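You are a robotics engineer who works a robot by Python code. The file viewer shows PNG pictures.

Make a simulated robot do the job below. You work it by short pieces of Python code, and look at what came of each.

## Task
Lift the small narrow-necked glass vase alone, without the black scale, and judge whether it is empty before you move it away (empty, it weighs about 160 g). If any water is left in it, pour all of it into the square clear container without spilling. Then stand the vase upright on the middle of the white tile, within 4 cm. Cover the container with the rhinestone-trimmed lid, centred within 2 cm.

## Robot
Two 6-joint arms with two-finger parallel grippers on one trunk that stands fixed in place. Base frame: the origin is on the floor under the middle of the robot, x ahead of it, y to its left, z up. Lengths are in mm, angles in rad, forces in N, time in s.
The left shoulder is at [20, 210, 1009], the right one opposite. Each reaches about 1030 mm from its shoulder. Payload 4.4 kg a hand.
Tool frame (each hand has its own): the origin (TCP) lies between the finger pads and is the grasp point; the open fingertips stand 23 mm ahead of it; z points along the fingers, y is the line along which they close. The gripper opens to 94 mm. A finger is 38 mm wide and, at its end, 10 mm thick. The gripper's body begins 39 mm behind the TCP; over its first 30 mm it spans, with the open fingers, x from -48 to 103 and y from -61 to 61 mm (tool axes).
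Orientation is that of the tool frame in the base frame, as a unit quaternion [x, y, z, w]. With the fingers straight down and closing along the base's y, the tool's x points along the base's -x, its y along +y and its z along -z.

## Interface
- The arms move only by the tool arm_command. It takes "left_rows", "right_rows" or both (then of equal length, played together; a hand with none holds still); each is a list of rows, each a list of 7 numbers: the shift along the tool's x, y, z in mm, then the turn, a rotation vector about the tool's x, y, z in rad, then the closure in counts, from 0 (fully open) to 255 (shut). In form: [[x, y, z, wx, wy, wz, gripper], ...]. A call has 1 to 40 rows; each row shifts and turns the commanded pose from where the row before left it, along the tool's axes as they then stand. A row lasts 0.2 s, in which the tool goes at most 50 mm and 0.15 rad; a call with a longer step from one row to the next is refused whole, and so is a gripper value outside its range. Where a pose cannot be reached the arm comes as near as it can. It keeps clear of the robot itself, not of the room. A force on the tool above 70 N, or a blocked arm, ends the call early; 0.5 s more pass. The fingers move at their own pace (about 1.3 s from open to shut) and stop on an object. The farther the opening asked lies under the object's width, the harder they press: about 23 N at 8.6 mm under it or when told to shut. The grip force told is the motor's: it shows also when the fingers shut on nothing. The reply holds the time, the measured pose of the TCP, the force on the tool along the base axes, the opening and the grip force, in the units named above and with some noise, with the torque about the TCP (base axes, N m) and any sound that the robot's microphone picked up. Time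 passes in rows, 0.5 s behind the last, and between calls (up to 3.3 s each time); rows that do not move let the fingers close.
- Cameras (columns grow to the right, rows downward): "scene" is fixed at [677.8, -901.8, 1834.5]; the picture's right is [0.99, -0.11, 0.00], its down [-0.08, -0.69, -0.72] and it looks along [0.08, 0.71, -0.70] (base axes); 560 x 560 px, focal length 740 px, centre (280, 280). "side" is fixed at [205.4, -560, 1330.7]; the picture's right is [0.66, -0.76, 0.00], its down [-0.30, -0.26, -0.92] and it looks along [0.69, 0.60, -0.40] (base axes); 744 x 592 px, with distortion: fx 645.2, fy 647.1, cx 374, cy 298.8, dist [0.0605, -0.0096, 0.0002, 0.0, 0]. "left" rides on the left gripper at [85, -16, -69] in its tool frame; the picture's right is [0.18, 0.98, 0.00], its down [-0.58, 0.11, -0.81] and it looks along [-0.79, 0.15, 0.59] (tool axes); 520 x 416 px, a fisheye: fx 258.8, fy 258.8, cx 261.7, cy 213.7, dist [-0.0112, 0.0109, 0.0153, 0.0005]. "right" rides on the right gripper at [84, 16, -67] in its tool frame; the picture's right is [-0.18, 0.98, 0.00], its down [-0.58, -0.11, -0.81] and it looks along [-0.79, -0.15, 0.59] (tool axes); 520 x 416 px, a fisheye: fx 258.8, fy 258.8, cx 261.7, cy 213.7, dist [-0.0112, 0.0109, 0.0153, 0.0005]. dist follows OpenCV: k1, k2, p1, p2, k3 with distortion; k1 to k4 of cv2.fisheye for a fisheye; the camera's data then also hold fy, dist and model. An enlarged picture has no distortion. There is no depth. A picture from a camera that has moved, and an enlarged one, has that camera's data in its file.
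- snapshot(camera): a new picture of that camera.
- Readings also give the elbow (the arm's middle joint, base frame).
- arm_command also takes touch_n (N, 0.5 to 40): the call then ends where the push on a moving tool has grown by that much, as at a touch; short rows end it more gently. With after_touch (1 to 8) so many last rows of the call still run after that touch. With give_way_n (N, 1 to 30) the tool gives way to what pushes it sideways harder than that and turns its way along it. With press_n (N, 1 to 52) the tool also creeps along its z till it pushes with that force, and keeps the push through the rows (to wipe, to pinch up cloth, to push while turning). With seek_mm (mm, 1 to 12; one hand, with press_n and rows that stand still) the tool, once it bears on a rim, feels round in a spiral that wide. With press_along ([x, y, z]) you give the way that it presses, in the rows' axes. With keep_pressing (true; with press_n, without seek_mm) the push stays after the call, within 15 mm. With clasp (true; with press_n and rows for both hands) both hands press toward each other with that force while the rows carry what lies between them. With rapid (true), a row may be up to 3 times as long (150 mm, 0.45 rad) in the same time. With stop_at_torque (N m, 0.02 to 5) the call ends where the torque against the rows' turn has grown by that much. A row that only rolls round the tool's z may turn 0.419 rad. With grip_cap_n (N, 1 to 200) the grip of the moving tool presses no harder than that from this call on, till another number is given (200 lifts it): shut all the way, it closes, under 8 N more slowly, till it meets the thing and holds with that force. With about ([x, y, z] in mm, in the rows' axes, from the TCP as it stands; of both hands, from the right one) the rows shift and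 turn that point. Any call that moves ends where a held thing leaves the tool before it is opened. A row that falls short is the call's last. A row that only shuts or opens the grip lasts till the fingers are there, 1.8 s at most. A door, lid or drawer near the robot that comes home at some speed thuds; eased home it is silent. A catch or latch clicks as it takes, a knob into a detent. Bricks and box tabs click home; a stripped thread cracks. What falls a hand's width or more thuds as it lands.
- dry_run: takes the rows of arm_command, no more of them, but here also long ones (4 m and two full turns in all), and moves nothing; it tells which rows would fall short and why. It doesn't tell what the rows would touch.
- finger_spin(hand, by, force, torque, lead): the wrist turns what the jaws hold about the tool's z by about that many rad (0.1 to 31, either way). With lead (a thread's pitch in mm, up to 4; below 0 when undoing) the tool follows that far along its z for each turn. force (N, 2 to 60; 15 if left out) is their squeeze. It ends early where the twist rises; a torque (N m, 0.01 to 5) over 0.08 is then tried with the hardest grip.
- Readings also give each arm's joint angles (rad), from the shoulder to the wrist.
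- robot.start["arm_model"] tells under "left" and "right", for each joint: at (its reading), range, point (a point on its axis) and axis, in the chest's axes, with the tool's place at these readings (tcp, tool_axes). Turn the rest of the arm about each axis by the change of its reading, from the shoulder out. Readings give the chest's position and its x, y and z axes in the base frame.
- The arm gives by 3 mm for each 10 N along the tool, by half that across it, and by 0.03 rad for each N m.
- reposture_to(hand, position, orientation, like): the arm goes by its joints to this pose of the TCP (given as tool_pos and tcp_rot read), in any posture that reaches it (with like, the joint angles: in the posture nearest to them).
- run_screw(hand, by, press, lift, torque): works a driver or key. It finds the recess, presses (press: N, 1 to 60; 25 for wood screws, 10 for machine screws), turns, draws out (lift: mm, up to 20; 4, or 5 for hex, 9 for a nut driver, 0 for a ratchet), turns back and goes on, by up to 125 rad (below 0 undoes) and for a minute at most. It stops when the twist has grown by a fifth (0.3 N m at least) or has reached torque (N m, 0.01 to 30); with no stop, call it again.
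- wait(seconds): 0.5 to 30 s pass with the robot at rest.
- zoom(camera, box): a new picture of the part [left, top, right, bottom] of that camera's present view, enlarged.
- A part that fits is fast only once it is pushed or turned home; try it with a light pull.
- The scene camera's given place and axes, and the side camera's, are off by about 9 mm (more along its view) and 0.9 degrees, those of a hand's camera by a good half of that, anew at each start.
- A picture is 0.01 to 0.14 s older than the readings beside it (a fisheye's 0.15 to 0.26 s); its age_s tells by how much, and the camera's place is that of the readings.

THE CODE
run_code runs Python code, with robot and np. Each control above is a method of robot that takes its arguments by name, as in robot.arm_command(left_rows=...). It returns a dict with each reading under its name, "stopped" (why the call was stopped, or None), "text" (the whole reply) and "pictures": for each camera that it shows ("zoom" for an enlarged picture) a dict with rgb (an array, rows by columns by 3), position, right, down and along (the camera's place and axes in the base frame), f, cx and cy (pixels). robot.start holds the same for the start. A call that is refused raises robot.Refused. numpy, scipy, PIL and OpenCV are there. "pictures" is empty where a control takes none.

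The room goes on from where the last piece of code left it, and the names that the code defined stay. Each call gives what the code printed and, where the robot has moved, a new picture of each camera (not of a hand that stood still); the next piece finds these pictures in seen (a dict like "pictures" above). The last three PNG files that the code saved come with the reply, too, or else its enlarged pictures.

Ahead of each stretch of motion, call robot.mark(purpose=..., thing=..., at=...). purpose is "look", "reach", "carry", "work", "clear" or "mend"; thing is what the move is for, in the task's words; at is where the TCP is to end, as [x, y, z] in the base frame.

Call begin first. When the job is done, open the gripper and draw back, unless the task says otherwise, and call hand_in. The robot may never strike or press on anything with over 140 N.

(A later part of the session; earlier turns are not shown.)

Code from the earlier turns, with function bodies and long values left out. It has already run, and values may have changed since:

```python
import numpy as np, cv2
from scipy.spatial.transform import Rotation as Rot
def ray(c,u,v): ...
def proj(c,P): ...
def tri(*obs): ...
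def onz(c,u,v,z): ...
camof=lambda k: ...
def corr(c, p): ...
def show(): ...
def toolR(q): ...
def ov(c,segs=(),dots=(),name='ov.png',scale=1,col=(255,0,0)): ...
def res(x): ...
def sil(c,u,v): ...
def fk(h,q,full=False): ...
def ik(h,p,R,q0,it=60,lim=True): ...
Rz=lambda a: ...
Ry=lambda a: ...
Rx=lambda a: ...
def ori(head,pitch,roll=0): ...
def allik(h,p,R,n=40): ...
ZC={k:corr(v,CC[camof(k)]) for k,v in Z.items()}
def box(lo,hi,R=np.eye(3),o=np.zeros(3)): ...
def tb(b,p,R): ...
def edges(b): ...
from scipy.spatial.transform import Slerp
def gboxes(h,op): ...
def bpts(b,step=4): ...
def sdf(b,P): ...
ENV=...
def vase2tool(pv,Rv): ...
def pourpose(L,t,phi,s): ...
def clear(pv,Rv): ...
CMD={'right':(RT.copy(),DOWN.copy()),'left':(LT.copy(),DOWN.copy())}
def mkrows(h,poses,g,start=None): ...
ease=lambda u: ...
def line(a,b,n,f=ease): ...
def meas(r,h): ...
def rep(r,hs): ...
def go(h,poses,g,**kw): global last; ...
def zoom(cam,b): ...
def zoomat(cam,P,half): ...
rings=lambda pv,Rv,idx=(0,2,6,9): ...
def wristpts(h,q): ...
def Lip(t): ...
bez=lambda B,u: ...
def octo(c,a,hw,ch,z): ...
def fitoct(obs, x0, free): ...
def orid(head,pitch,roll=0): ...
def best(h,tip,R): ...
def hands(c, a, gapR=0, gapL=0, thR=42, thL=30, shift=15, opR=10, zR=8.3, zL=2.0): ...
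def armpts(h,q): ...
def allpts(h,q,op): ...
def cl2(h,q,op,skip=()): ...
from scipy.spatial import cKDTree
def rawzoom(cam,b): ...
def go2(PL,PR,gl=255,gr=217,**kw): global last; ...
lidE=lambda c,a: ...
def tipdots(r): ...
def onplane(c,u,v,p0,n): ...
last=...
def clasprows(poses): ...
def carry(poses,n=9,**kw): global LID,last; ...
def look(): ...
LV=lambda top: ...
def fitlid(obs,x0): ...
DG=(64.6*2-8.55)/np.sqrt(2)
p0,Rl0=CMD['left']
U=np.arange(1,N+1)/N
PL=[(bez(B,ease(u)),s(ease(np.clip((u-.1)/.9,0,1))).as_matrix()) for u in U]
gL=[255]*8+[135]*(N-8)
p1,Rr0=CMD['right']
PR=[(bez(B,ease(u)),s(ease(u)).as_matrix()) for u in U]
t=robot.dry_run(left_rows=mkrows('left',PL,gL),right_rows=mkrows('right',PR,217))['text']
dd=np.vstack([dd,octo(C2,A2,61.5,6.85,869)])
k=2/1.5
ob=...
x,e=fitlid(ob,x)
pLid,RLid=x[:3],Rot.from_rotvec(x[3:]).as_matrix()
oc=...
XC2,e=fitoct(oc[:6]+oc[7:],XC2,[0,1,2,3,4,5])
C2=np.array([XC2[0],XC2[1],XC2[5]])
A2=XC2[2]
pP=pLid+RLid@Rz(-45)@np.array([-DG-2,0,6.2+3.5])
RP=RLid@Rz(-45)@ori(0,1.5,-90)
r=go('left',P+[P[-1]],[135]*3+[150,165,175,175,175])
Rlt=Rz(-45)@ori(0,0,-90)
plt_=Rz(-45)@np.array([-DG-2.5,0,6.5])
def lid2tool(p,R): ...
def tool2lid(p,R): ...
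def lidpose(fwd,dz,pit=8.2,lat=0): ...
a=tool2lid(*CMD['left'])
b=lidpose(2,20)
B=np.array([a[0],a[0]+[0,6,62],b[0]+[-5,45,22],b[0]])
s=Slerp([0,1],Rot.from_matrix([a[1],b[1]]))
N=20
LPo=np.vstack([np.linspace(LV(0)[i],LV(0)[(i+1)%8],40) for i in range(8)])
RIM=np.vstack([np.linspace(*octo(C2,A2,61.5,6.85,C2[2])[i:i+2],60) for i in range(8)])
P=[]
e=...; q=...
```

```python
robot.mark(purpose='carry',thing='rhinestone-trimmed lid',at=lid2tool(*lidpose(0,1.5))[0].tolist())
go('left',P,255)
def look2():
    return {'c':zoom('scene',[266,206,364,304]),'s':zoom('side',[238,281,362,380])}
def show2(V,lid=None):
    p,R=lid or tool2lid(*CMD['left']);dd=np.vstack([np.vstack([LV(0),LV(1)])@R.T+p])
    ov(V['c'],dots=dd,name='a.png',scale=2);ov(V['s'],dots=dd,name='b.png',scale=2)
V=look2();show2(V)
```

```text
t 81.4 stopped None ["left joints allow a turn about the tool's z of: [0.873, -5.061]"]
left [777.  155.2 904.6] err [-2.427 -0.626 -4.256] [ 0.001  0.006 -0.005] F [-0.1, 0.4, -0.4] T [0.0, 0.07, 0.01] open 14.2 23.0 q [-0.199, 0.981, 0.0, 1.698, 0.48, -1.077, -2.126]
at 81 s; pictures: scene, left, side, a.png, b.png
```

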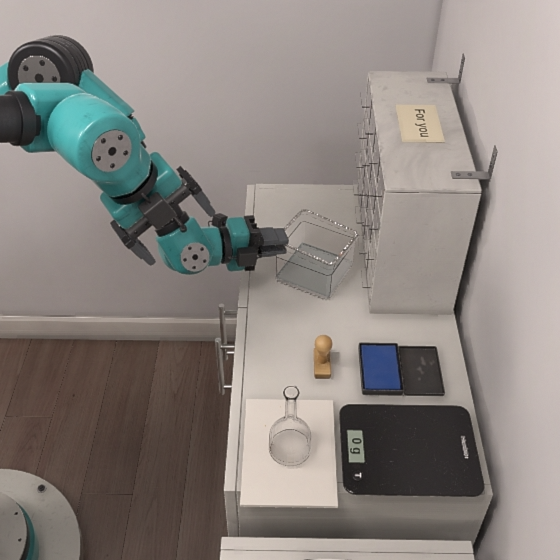

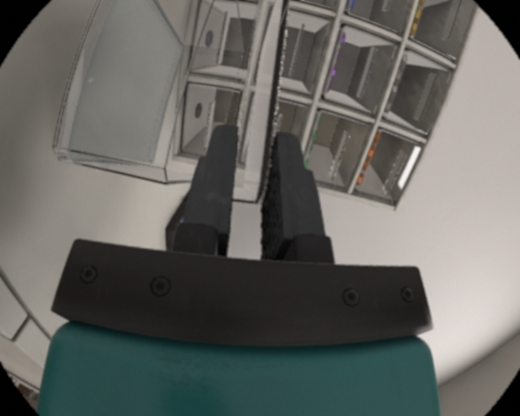

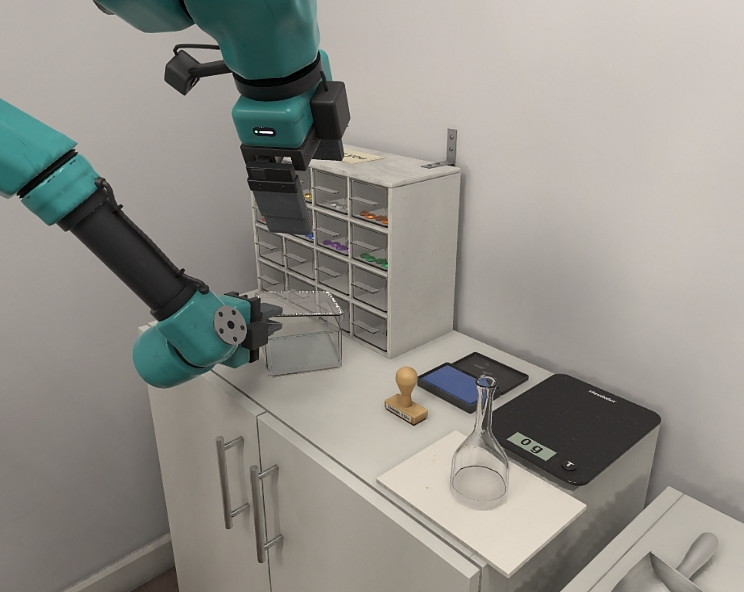

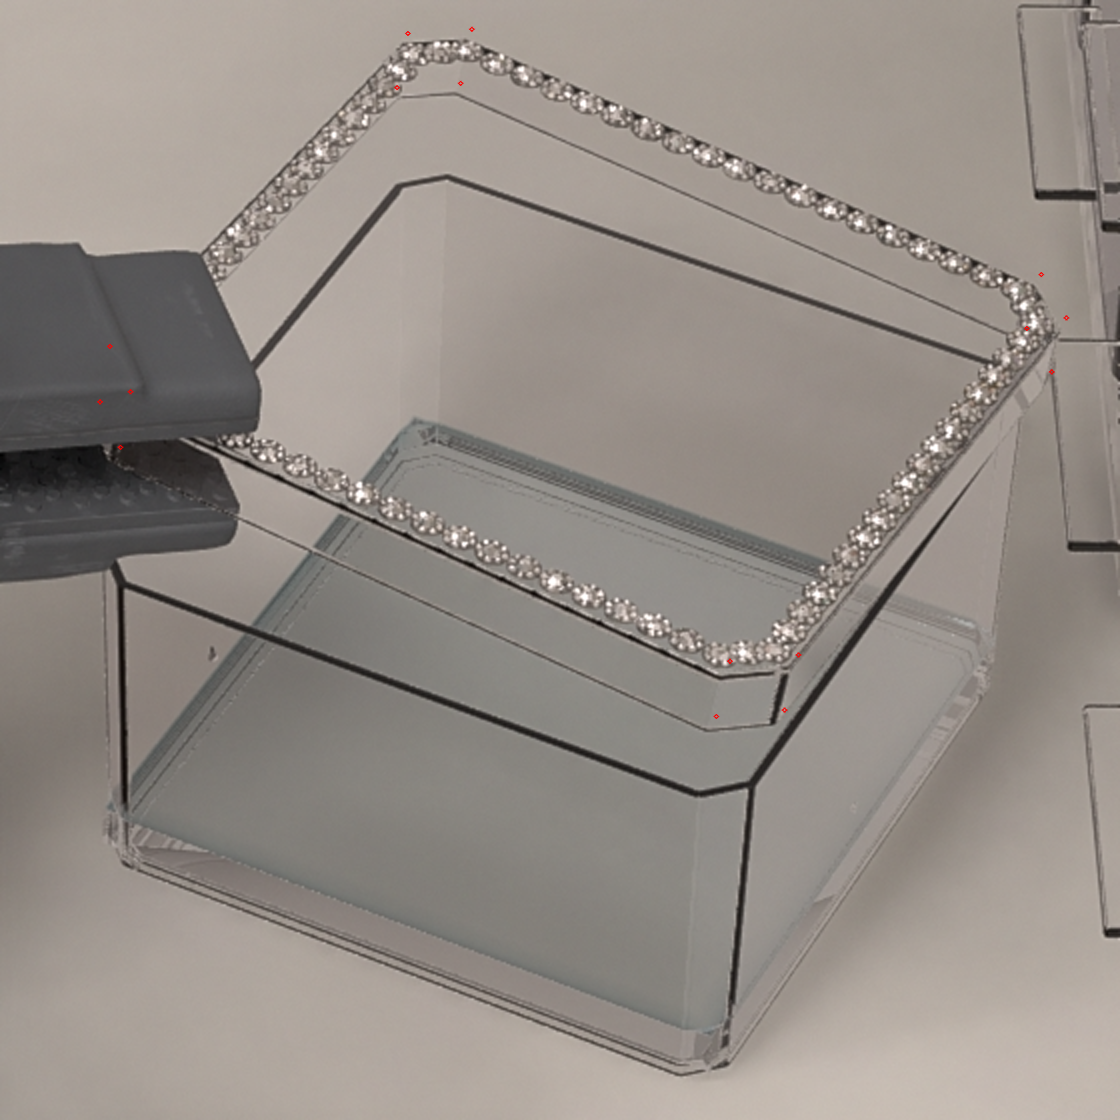

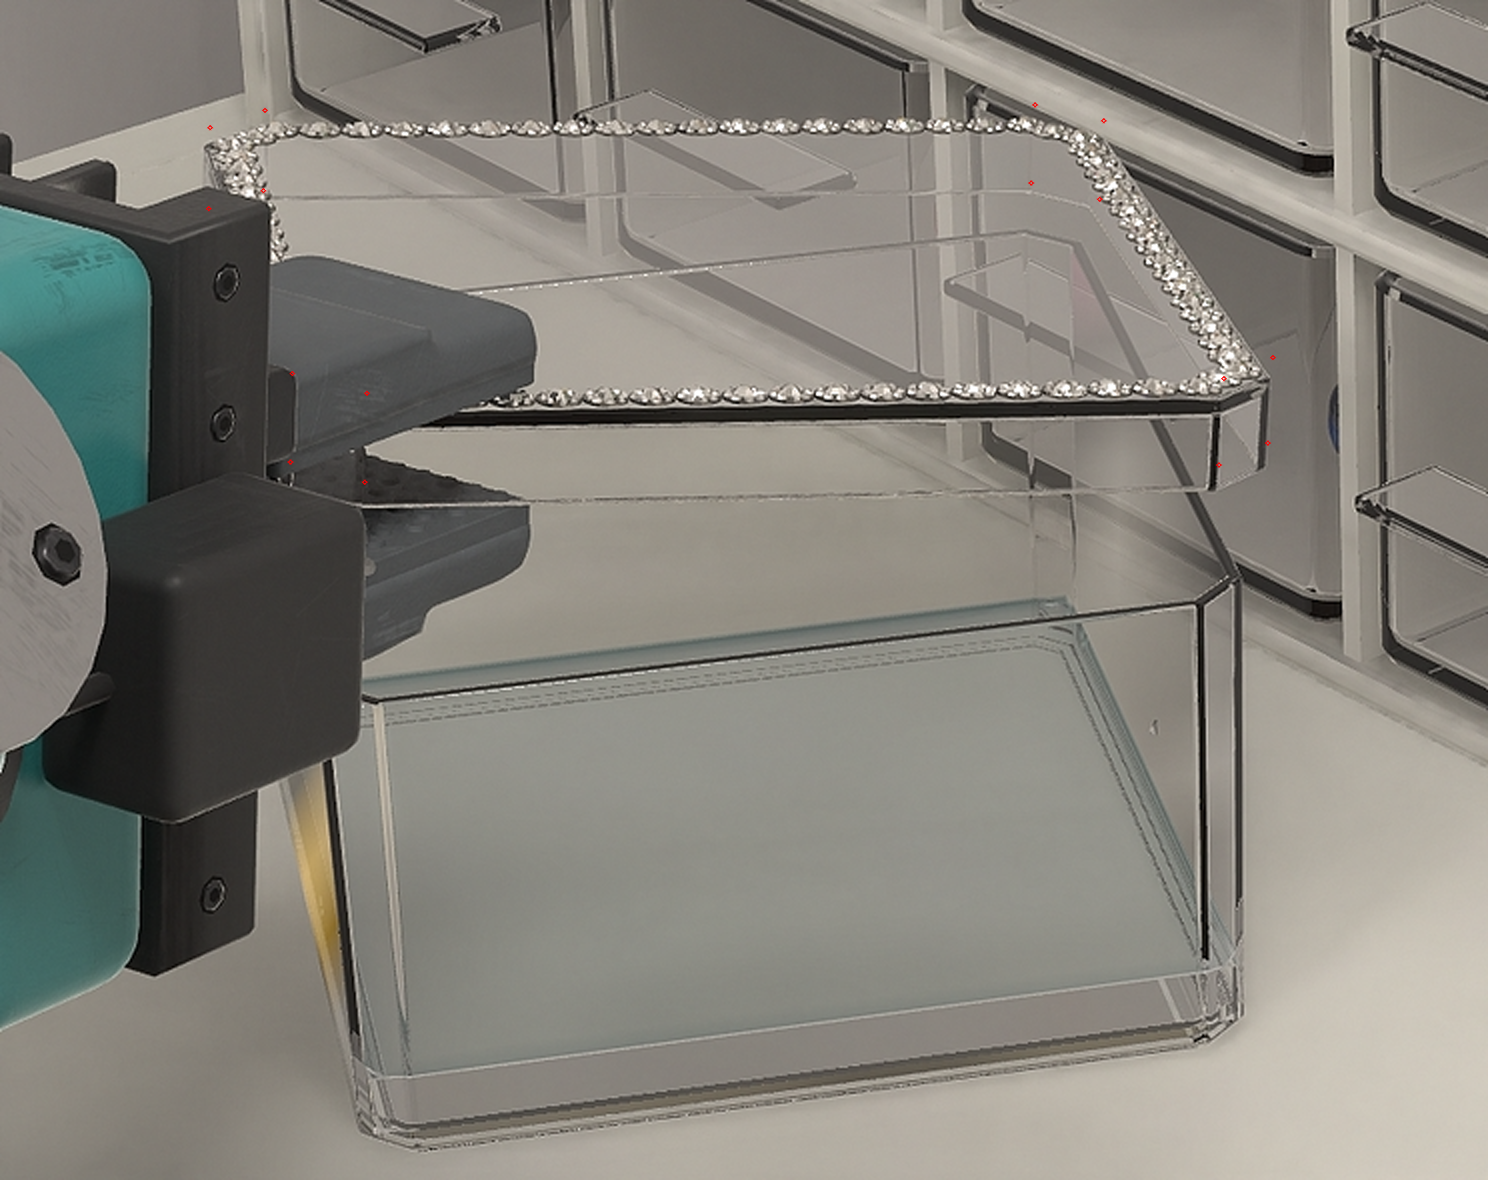

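```python
oc=[(V['c'],u/2,v/2,1) for u,v in[(119,588),(697,797),(753,787),(448,174),(397,184)]]+[(V['s'],u/2,v/2,1) for u,v in[(373,704),(1200,604),(1240,578),(1078,243),(1027,231)]]
print(fitoct(oc,XC2,[0,1,2,5]),XC2)
ob=[(V['c'],*a) for a in[(470,38,0,1),(403,42,1,1),(720,674,4,1),(708,731,4,0),(788,668,5,1),(775,724,5,0),(1058,330,6,1),(1034,285,7,1),(115,462,3,0)]]+[(V['s'],*a) for a in[(206,146,1,1),(1218,399,4,1),(1212,490,4,0),(1270,380,5,1),(1264,467,5,0),(358,508,3,0)]]
def lidrel(ob):
    p,R=tool2lid(*CMD['left']);x,e=fitlid(ob,np.r_[p,Rot.from_matrix(R).as_rotvec()]);R=Rot.from_rotvec(x[3:]).as_matrix();A=Rz(A2-45)
    print('res',e.tolist());print('fwd,lat,dz',A.T@(x[:3]-C2),'yaw,pitch,roll',Rot.from_matrix(A.T@R@Rz(-45)).as_euler('ZYX',degrees=True));return x[:3],R
pl,Rl=lidrel(ob)
p,R=meas(last,'left');print('tool in lid',Rz(45)@Rl.T@(p-pl),np.degrees(Rot.from_matrix(Rz(45)@Rl.T@R@Rlt.T@Rz(-45)).as_rotvec()))
# wall thickness from the inner bottom edge seen through the top
for uv in[(457,92),(700,199),(950,309)]: print(Rl.T@(onplane(V['c'],uv[0]/2,uv[1]/2,pl,Rl[:,2])-pl))
for uv in[(400,196),(900,193),(1030,190),(1088,206),(1180,340)]: print(Rl.T@(onplane(V['s'],uv[0]/2,uv[1]/2,pl,Rl[:,2])-pl))
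```

```text
(array([861.706, 170.877,  55.61 ,  61.451,   6.825, 870.82 , 802.   ]), np.float64(4.976418164440247)) [861.942 171.488  55.747  61.451   6.825 869.898 802.   ]
res [[-1.5, 0.9], [-0.0, 1.1], [0.3, 0.7], [-0.3, -0.3], [0.6, 0.5], [0.3, -0.1], [1.0, -0.7], [0.6, 0.0], [-0.9, -0.4], [0.6, -0.7], [-0.0, 1.7], [0.5, -0.8], [-1.4, 0.2], [-0.9, -0.6], [0.2, -0.5]]
fwd,lat,dz [ 0.937  0.112 17.435] yaw,pitch,roll [-0.178  7.825  0.189]
tool in lid [-88.961  -0.529   5.205] [-0.086  0.69  -0.092]
[65.236 56.199 -0.   ]
[64.807  7.206  0.   ]
[ 64.395 -42.273  -0.   ]
[68.898 35.746 -0.   ]
[ 67.607 -37.273  -0.   ]
[ 68.365 -56.865  -0.   ]
[ 60.145 -63.969  -0.   ]
[ -2.718 -64.562   0.   ]
at 81 s; pictures: none, as the robot has not moved
```

```python
def movelid(cur,tgt):
    T=tgt[1]@cur[1].T;p,R=CMD['left'];return tgt[0]+T@(p-cur[0]),T@R
tg=movelid((pl,Rl),lidpose(1.5,2.8,8.4))
go('left',line(CMD['left'],tg,8),255,touch_n=3)
V=look2();show2(V,lidpose(1.5,2.8,8.4));ov(zoom('left',[130,60,330,260]),name='c.png',scale=1.5);
```

```text
t 83.4 stopped None ["left joints allow a turn about the tool's z of: [0.873, -5.061]"]
left [778.7 153.7 894.7] err [-1.562 -1.936 -0.373] [ 0.007  0.003 -0.009] F [0.0, 0.2, -1.1] T [0.01, 0.05, -0.01] open 14.2 22.5 q [-0.195, 1.002, 0.0, 1.686, 0.48, -1.075, -2.126]
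at 83 s; pictures: scene, left, side, a.png, b.png, c.png
```

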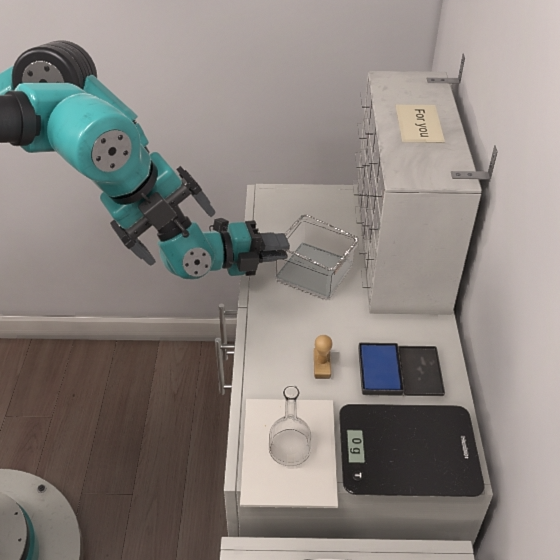

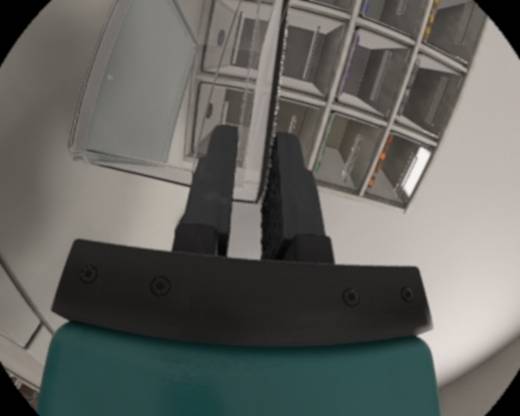

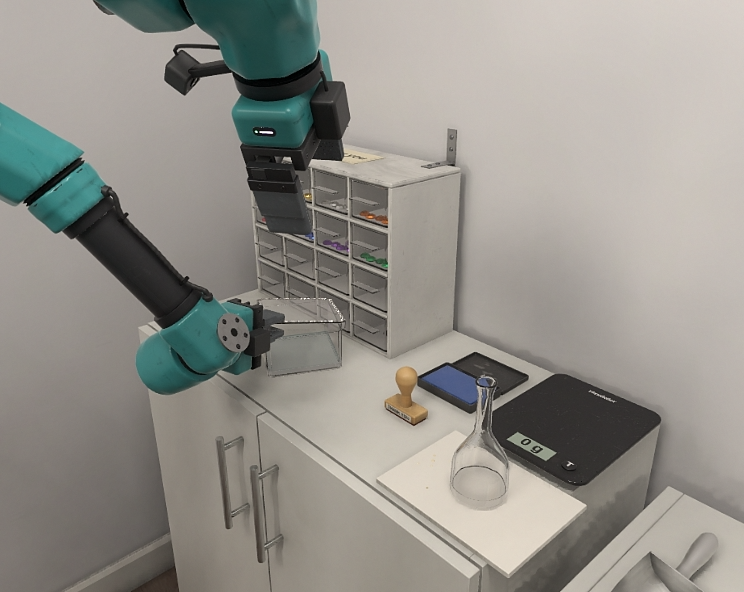

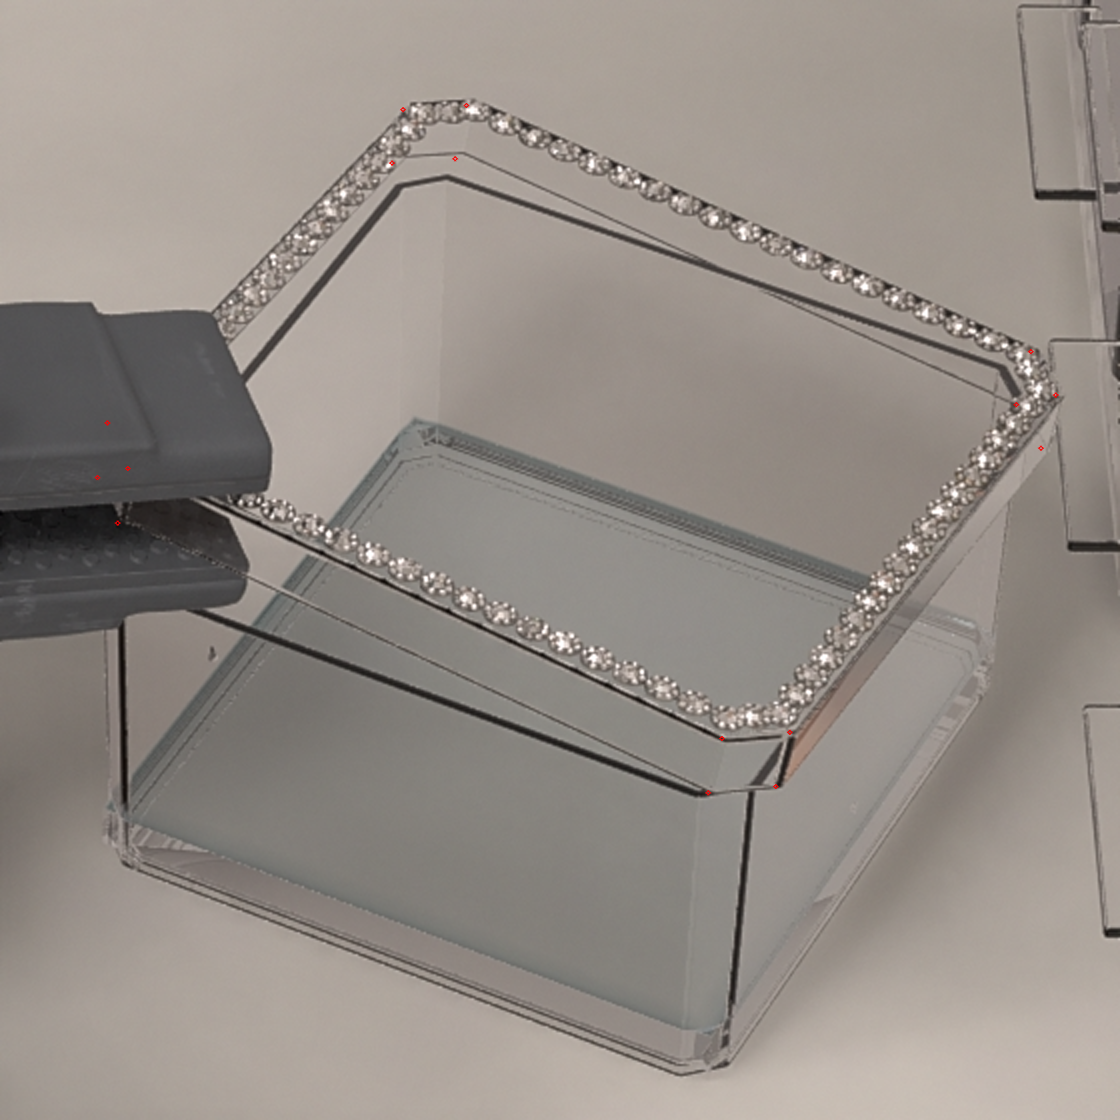

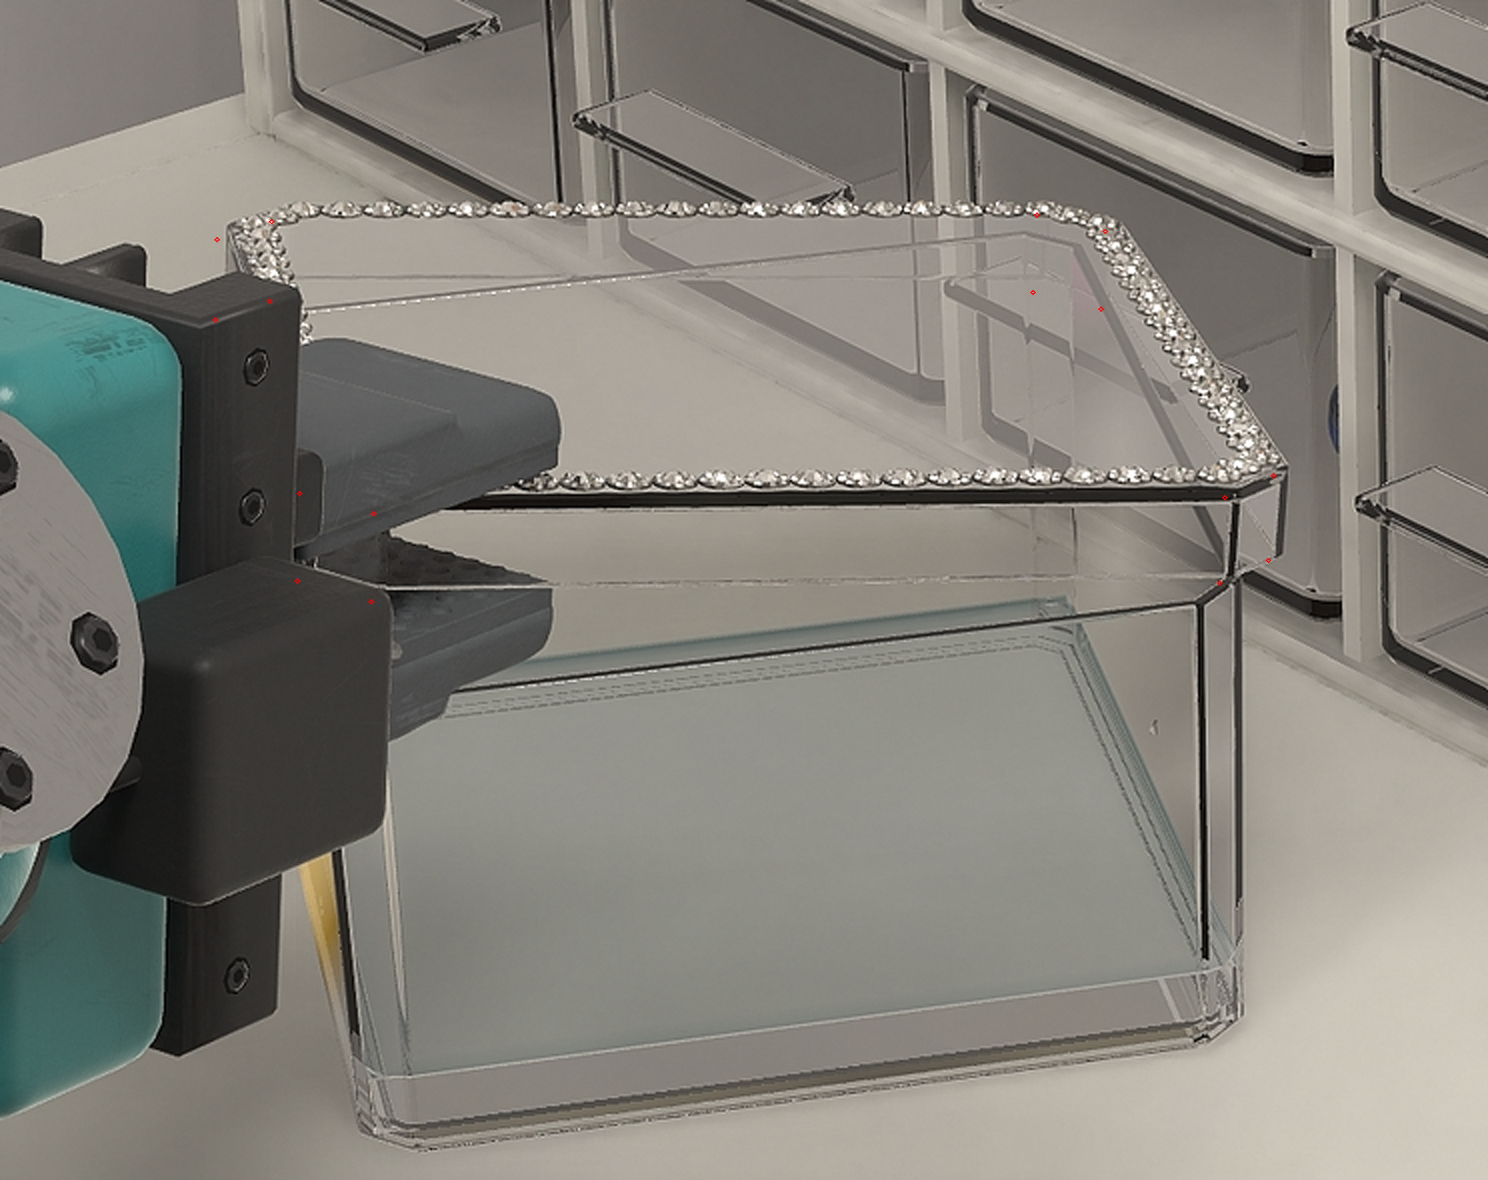

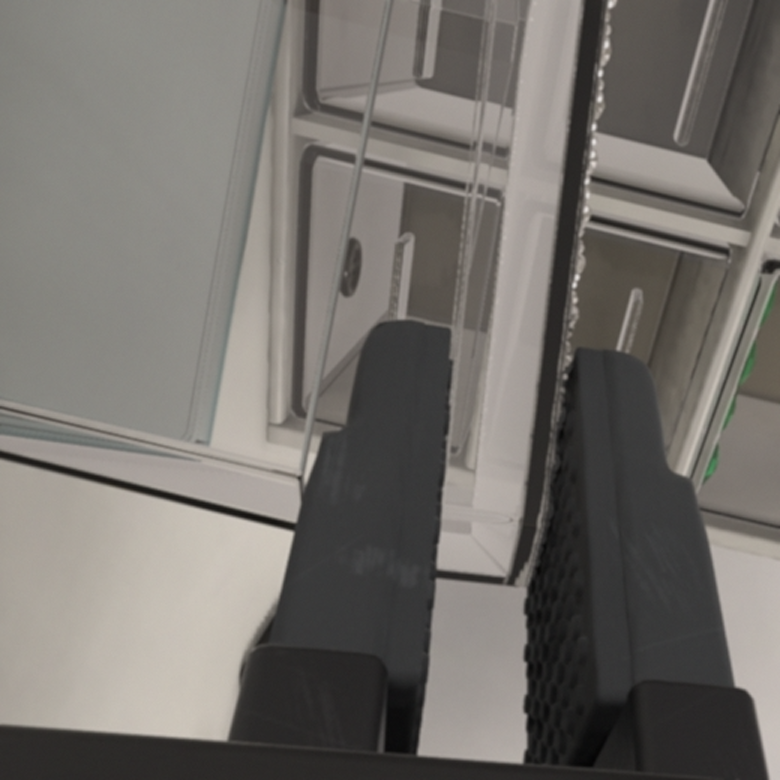

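```python
ob=[(V['c'],*a) for a in[(476,97,0,1),(409,102,1,1),(725,737,4,1),(714,793,4,0),(794,730,5,1),(781,786,5,0),(1063,396,6,1),(1038,351,7,1),(126,521,3,0)]]+[(V['s'],*a) for a in[(227,227,1,1),(1237,487,4,1),(1230,578,4,0),(1289,467,5,1),(1283,554,5,0),(386,590,3,0)]]
pl,Rl=lidrel(ob)
def gaps(pl,Rl):
    Q=(octo(C2,A2,61.45,6.83,C2[2])[:8]-pl)@Rl
    print('rim vertices in lid frame: x,y,z, room to outer side, to outer chamfer\n',np.c_[Q,64.6-np.abs(Q[:,:2]).max(1),DG-np.abs(Q[:,:2]).sum(1)/2**.5])
gaps(pl,Rl);gaps(*lidpose(.8,3.2,8.4))
```

```text
res [[-1.2, 1.9], [0.6, 1.4], [1.5, 0.9], [-0.0, -0.1], [0.9, 1.3], [0.3, 0.3], [0.0, -1.1], [0.1, -0.5], [-1.4, -0.6], [1.0, -0.8], [0.3, 1.2], [1.0, -1.5], [-1.4, 0.4], [-1.2, -0.7], [-1.6, -0.5]]
fwd,lat,dz [ 1.977 -1.748  4.725] yaw,pitch,roll [-0.076  8.485  0.297]
rim vertices in lid frame: x,y,z, room to outer side, to outer chamfer
 [[ 61.667  56.847  -4.703   2.933   1.51 ]
 [ 54.897  63.588  -6.128   1.012   1.531]
 [-53.787  62.805 -17.109   1.795   2.87 ]
 [-60.607  55.966 -17.058   3.993   2.883]
 [-61.018 -52.633  -5.245   3.582   4.949]
 [-54.249 -59.374  -3.82    5.226   4.969]
 [ 54.435 -58.59    7.161   6.01    5.391]
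 [ 61.256 -51.752   7.109   3.344   5.404]]
rim vertices in lid frame: x,y,z, room to outer side, to outer chamfer
 [[ 61.184  54.886  -2.577   3.416   3.239]
 [ 54.428  61.642  -3.988   2.958   3.239]
 [-54.226  61.056 -15.272   3.544   3.795]
 [-61.056  54.226 -15.272   3.544   3.795]
 [-61.642 -54.428  -3.988   2.958   3.239]
 [-54.886 -61.184  -2.577   3.416   3.239]
 [ 53.768 -60.598   8.707   4.002   4.443]
 [ 60.598 -53.768   8.707   4.002   4.443]]
at 83 s; pictures: none, as the robot has not moved
```

```python
tg=movelid((pl,Rl),(lidpose(0.3,3.4,8.4,-0.1)[0],Rl))
m0=meas(last,'left')
go('left',line(CMD['left'],tg,3),255)
m1=meas(last,'left');T=m1[1]@m0[1].T;est=(m1[0]+T@(pl-m0[0]),T@Rl);print(Rz(A2-45).T@(est[0]-C2))
V=look2();show2(V,lidpose(.3,3.4,8.4))
```

```text
t 84.1 stopped None ["left joints allow a turn about the tool's z of: [0.873, -5.061]"]
left [778.7 154.8 891.9] err [ 0.393 -2.141 -1.848] [ 0.007  0.003 -0.009] F [0.1, -0.1, 0.2] T [-0.03, 0.03, -0.02] open 14.2 23.2 q [-0.192, 1.002, 0.0, 1.691, 0.475, -1.08, -2.121]
[ 2.182 -0.667  1.925]
at 84 s; pictures: scene, side, a.png, b.png
```

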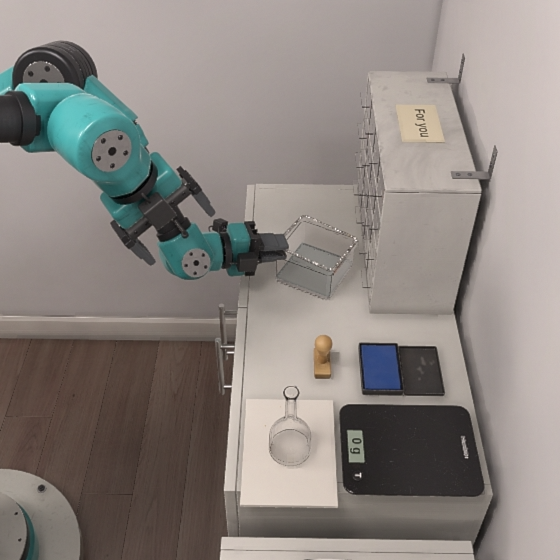

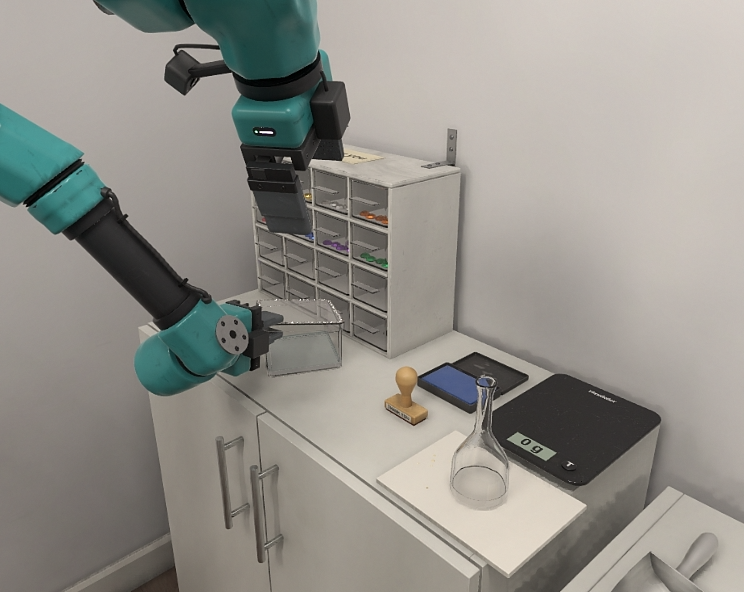

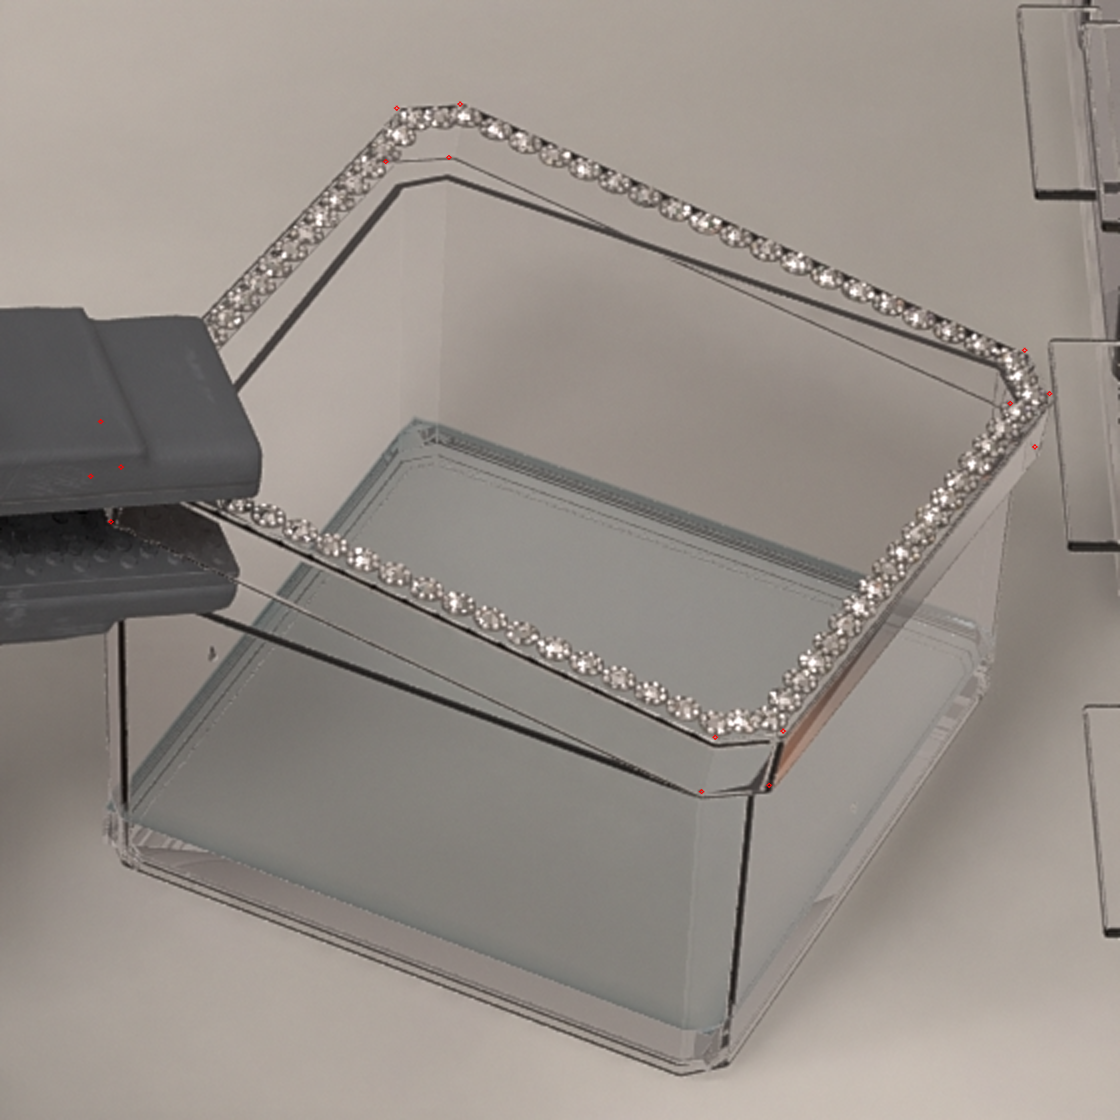

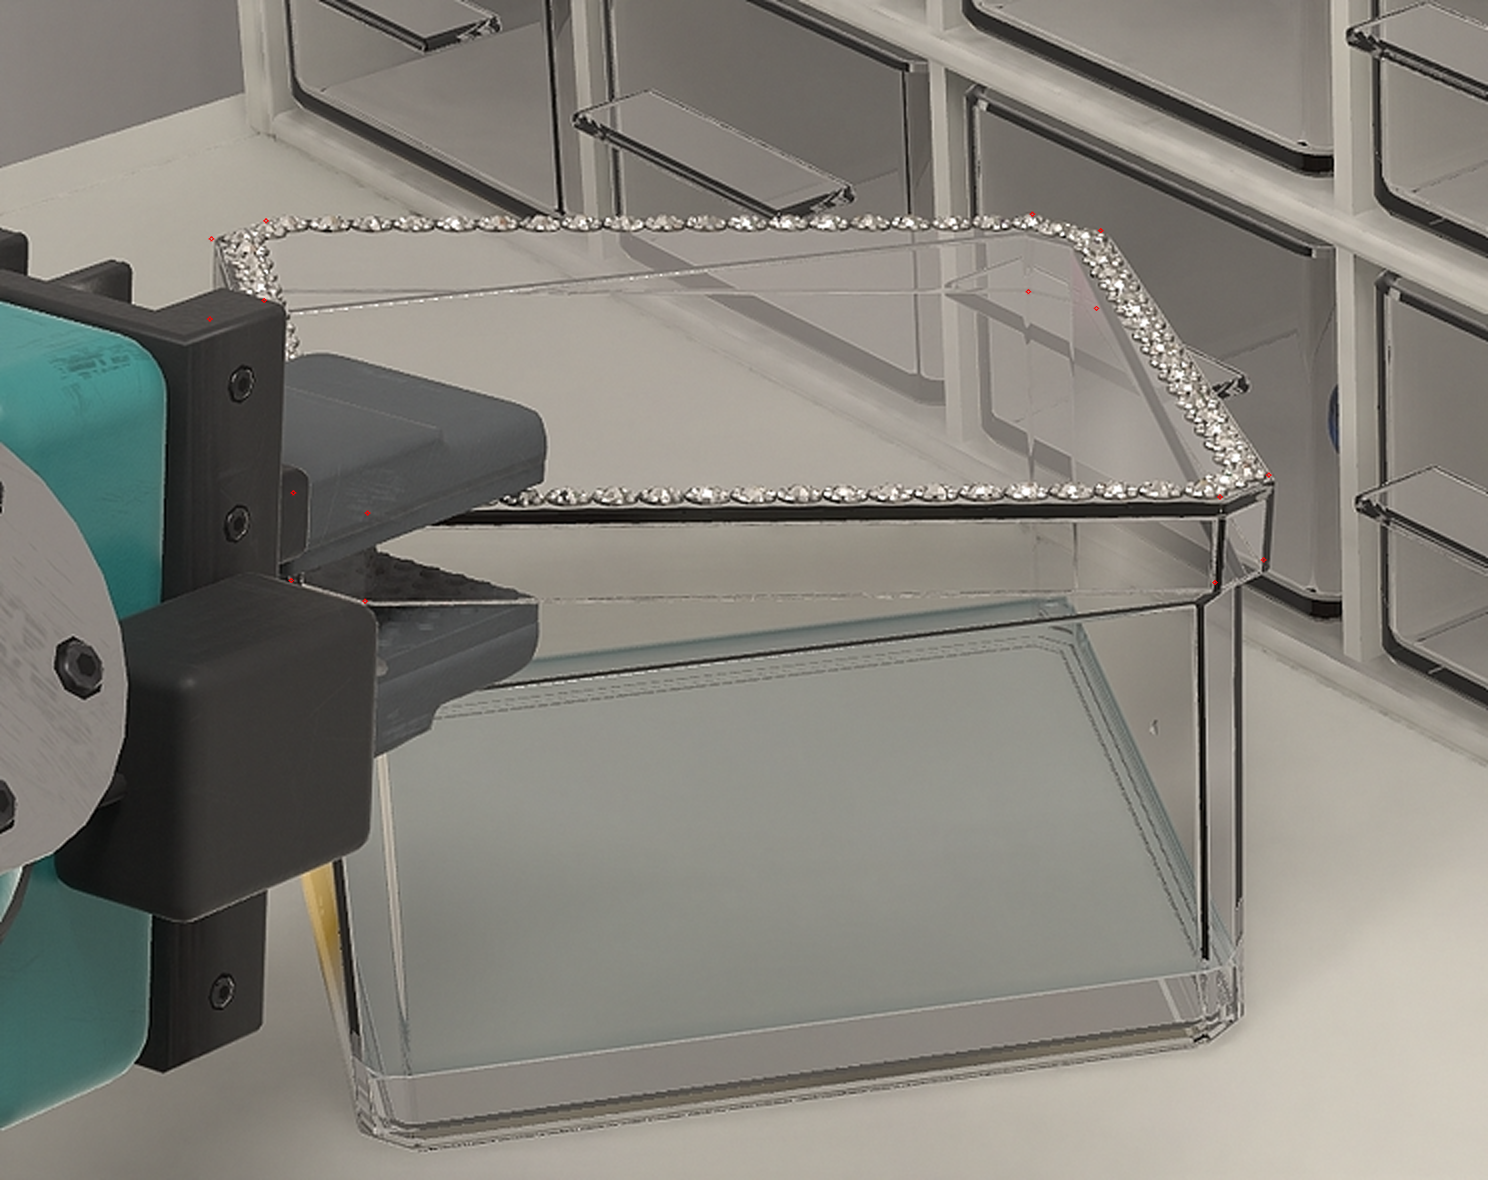

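```python
p,R=CMD['left'];p1=p+2.0*R[:,1];p2=p1-17.5*R[:,2]
P=line((p,R),(p1,R),2,lambda u:u)+[(p1,R)]+line((p1,R),(p2,R),9)
go('left',P,203)
V=look2();show2(V,lidpose(-1,2,8.4));Vl=zoom('left',[130,60,330,260]);ov(Vl,name='c.png',scale=1.5);
```

```text
t 87.0 stopped None ["left joints allow a turn about the tool's z of: [0.873, -5.061]"]
left [759.2 152.  896.8] err [-2.424 -1.728 -1.595] [ 0.     0.006 -0.01 ] F [-0.2, -0.7, -0.1] T [0.01, -0.01, 0.01] open 19.1 0.3 q [-0.206, 0.981, 0.0, 1.749, 0.482, -1.112, -2.1]
at 87 s; pictures: scene, left, side, a.png, b.png, c.png
```

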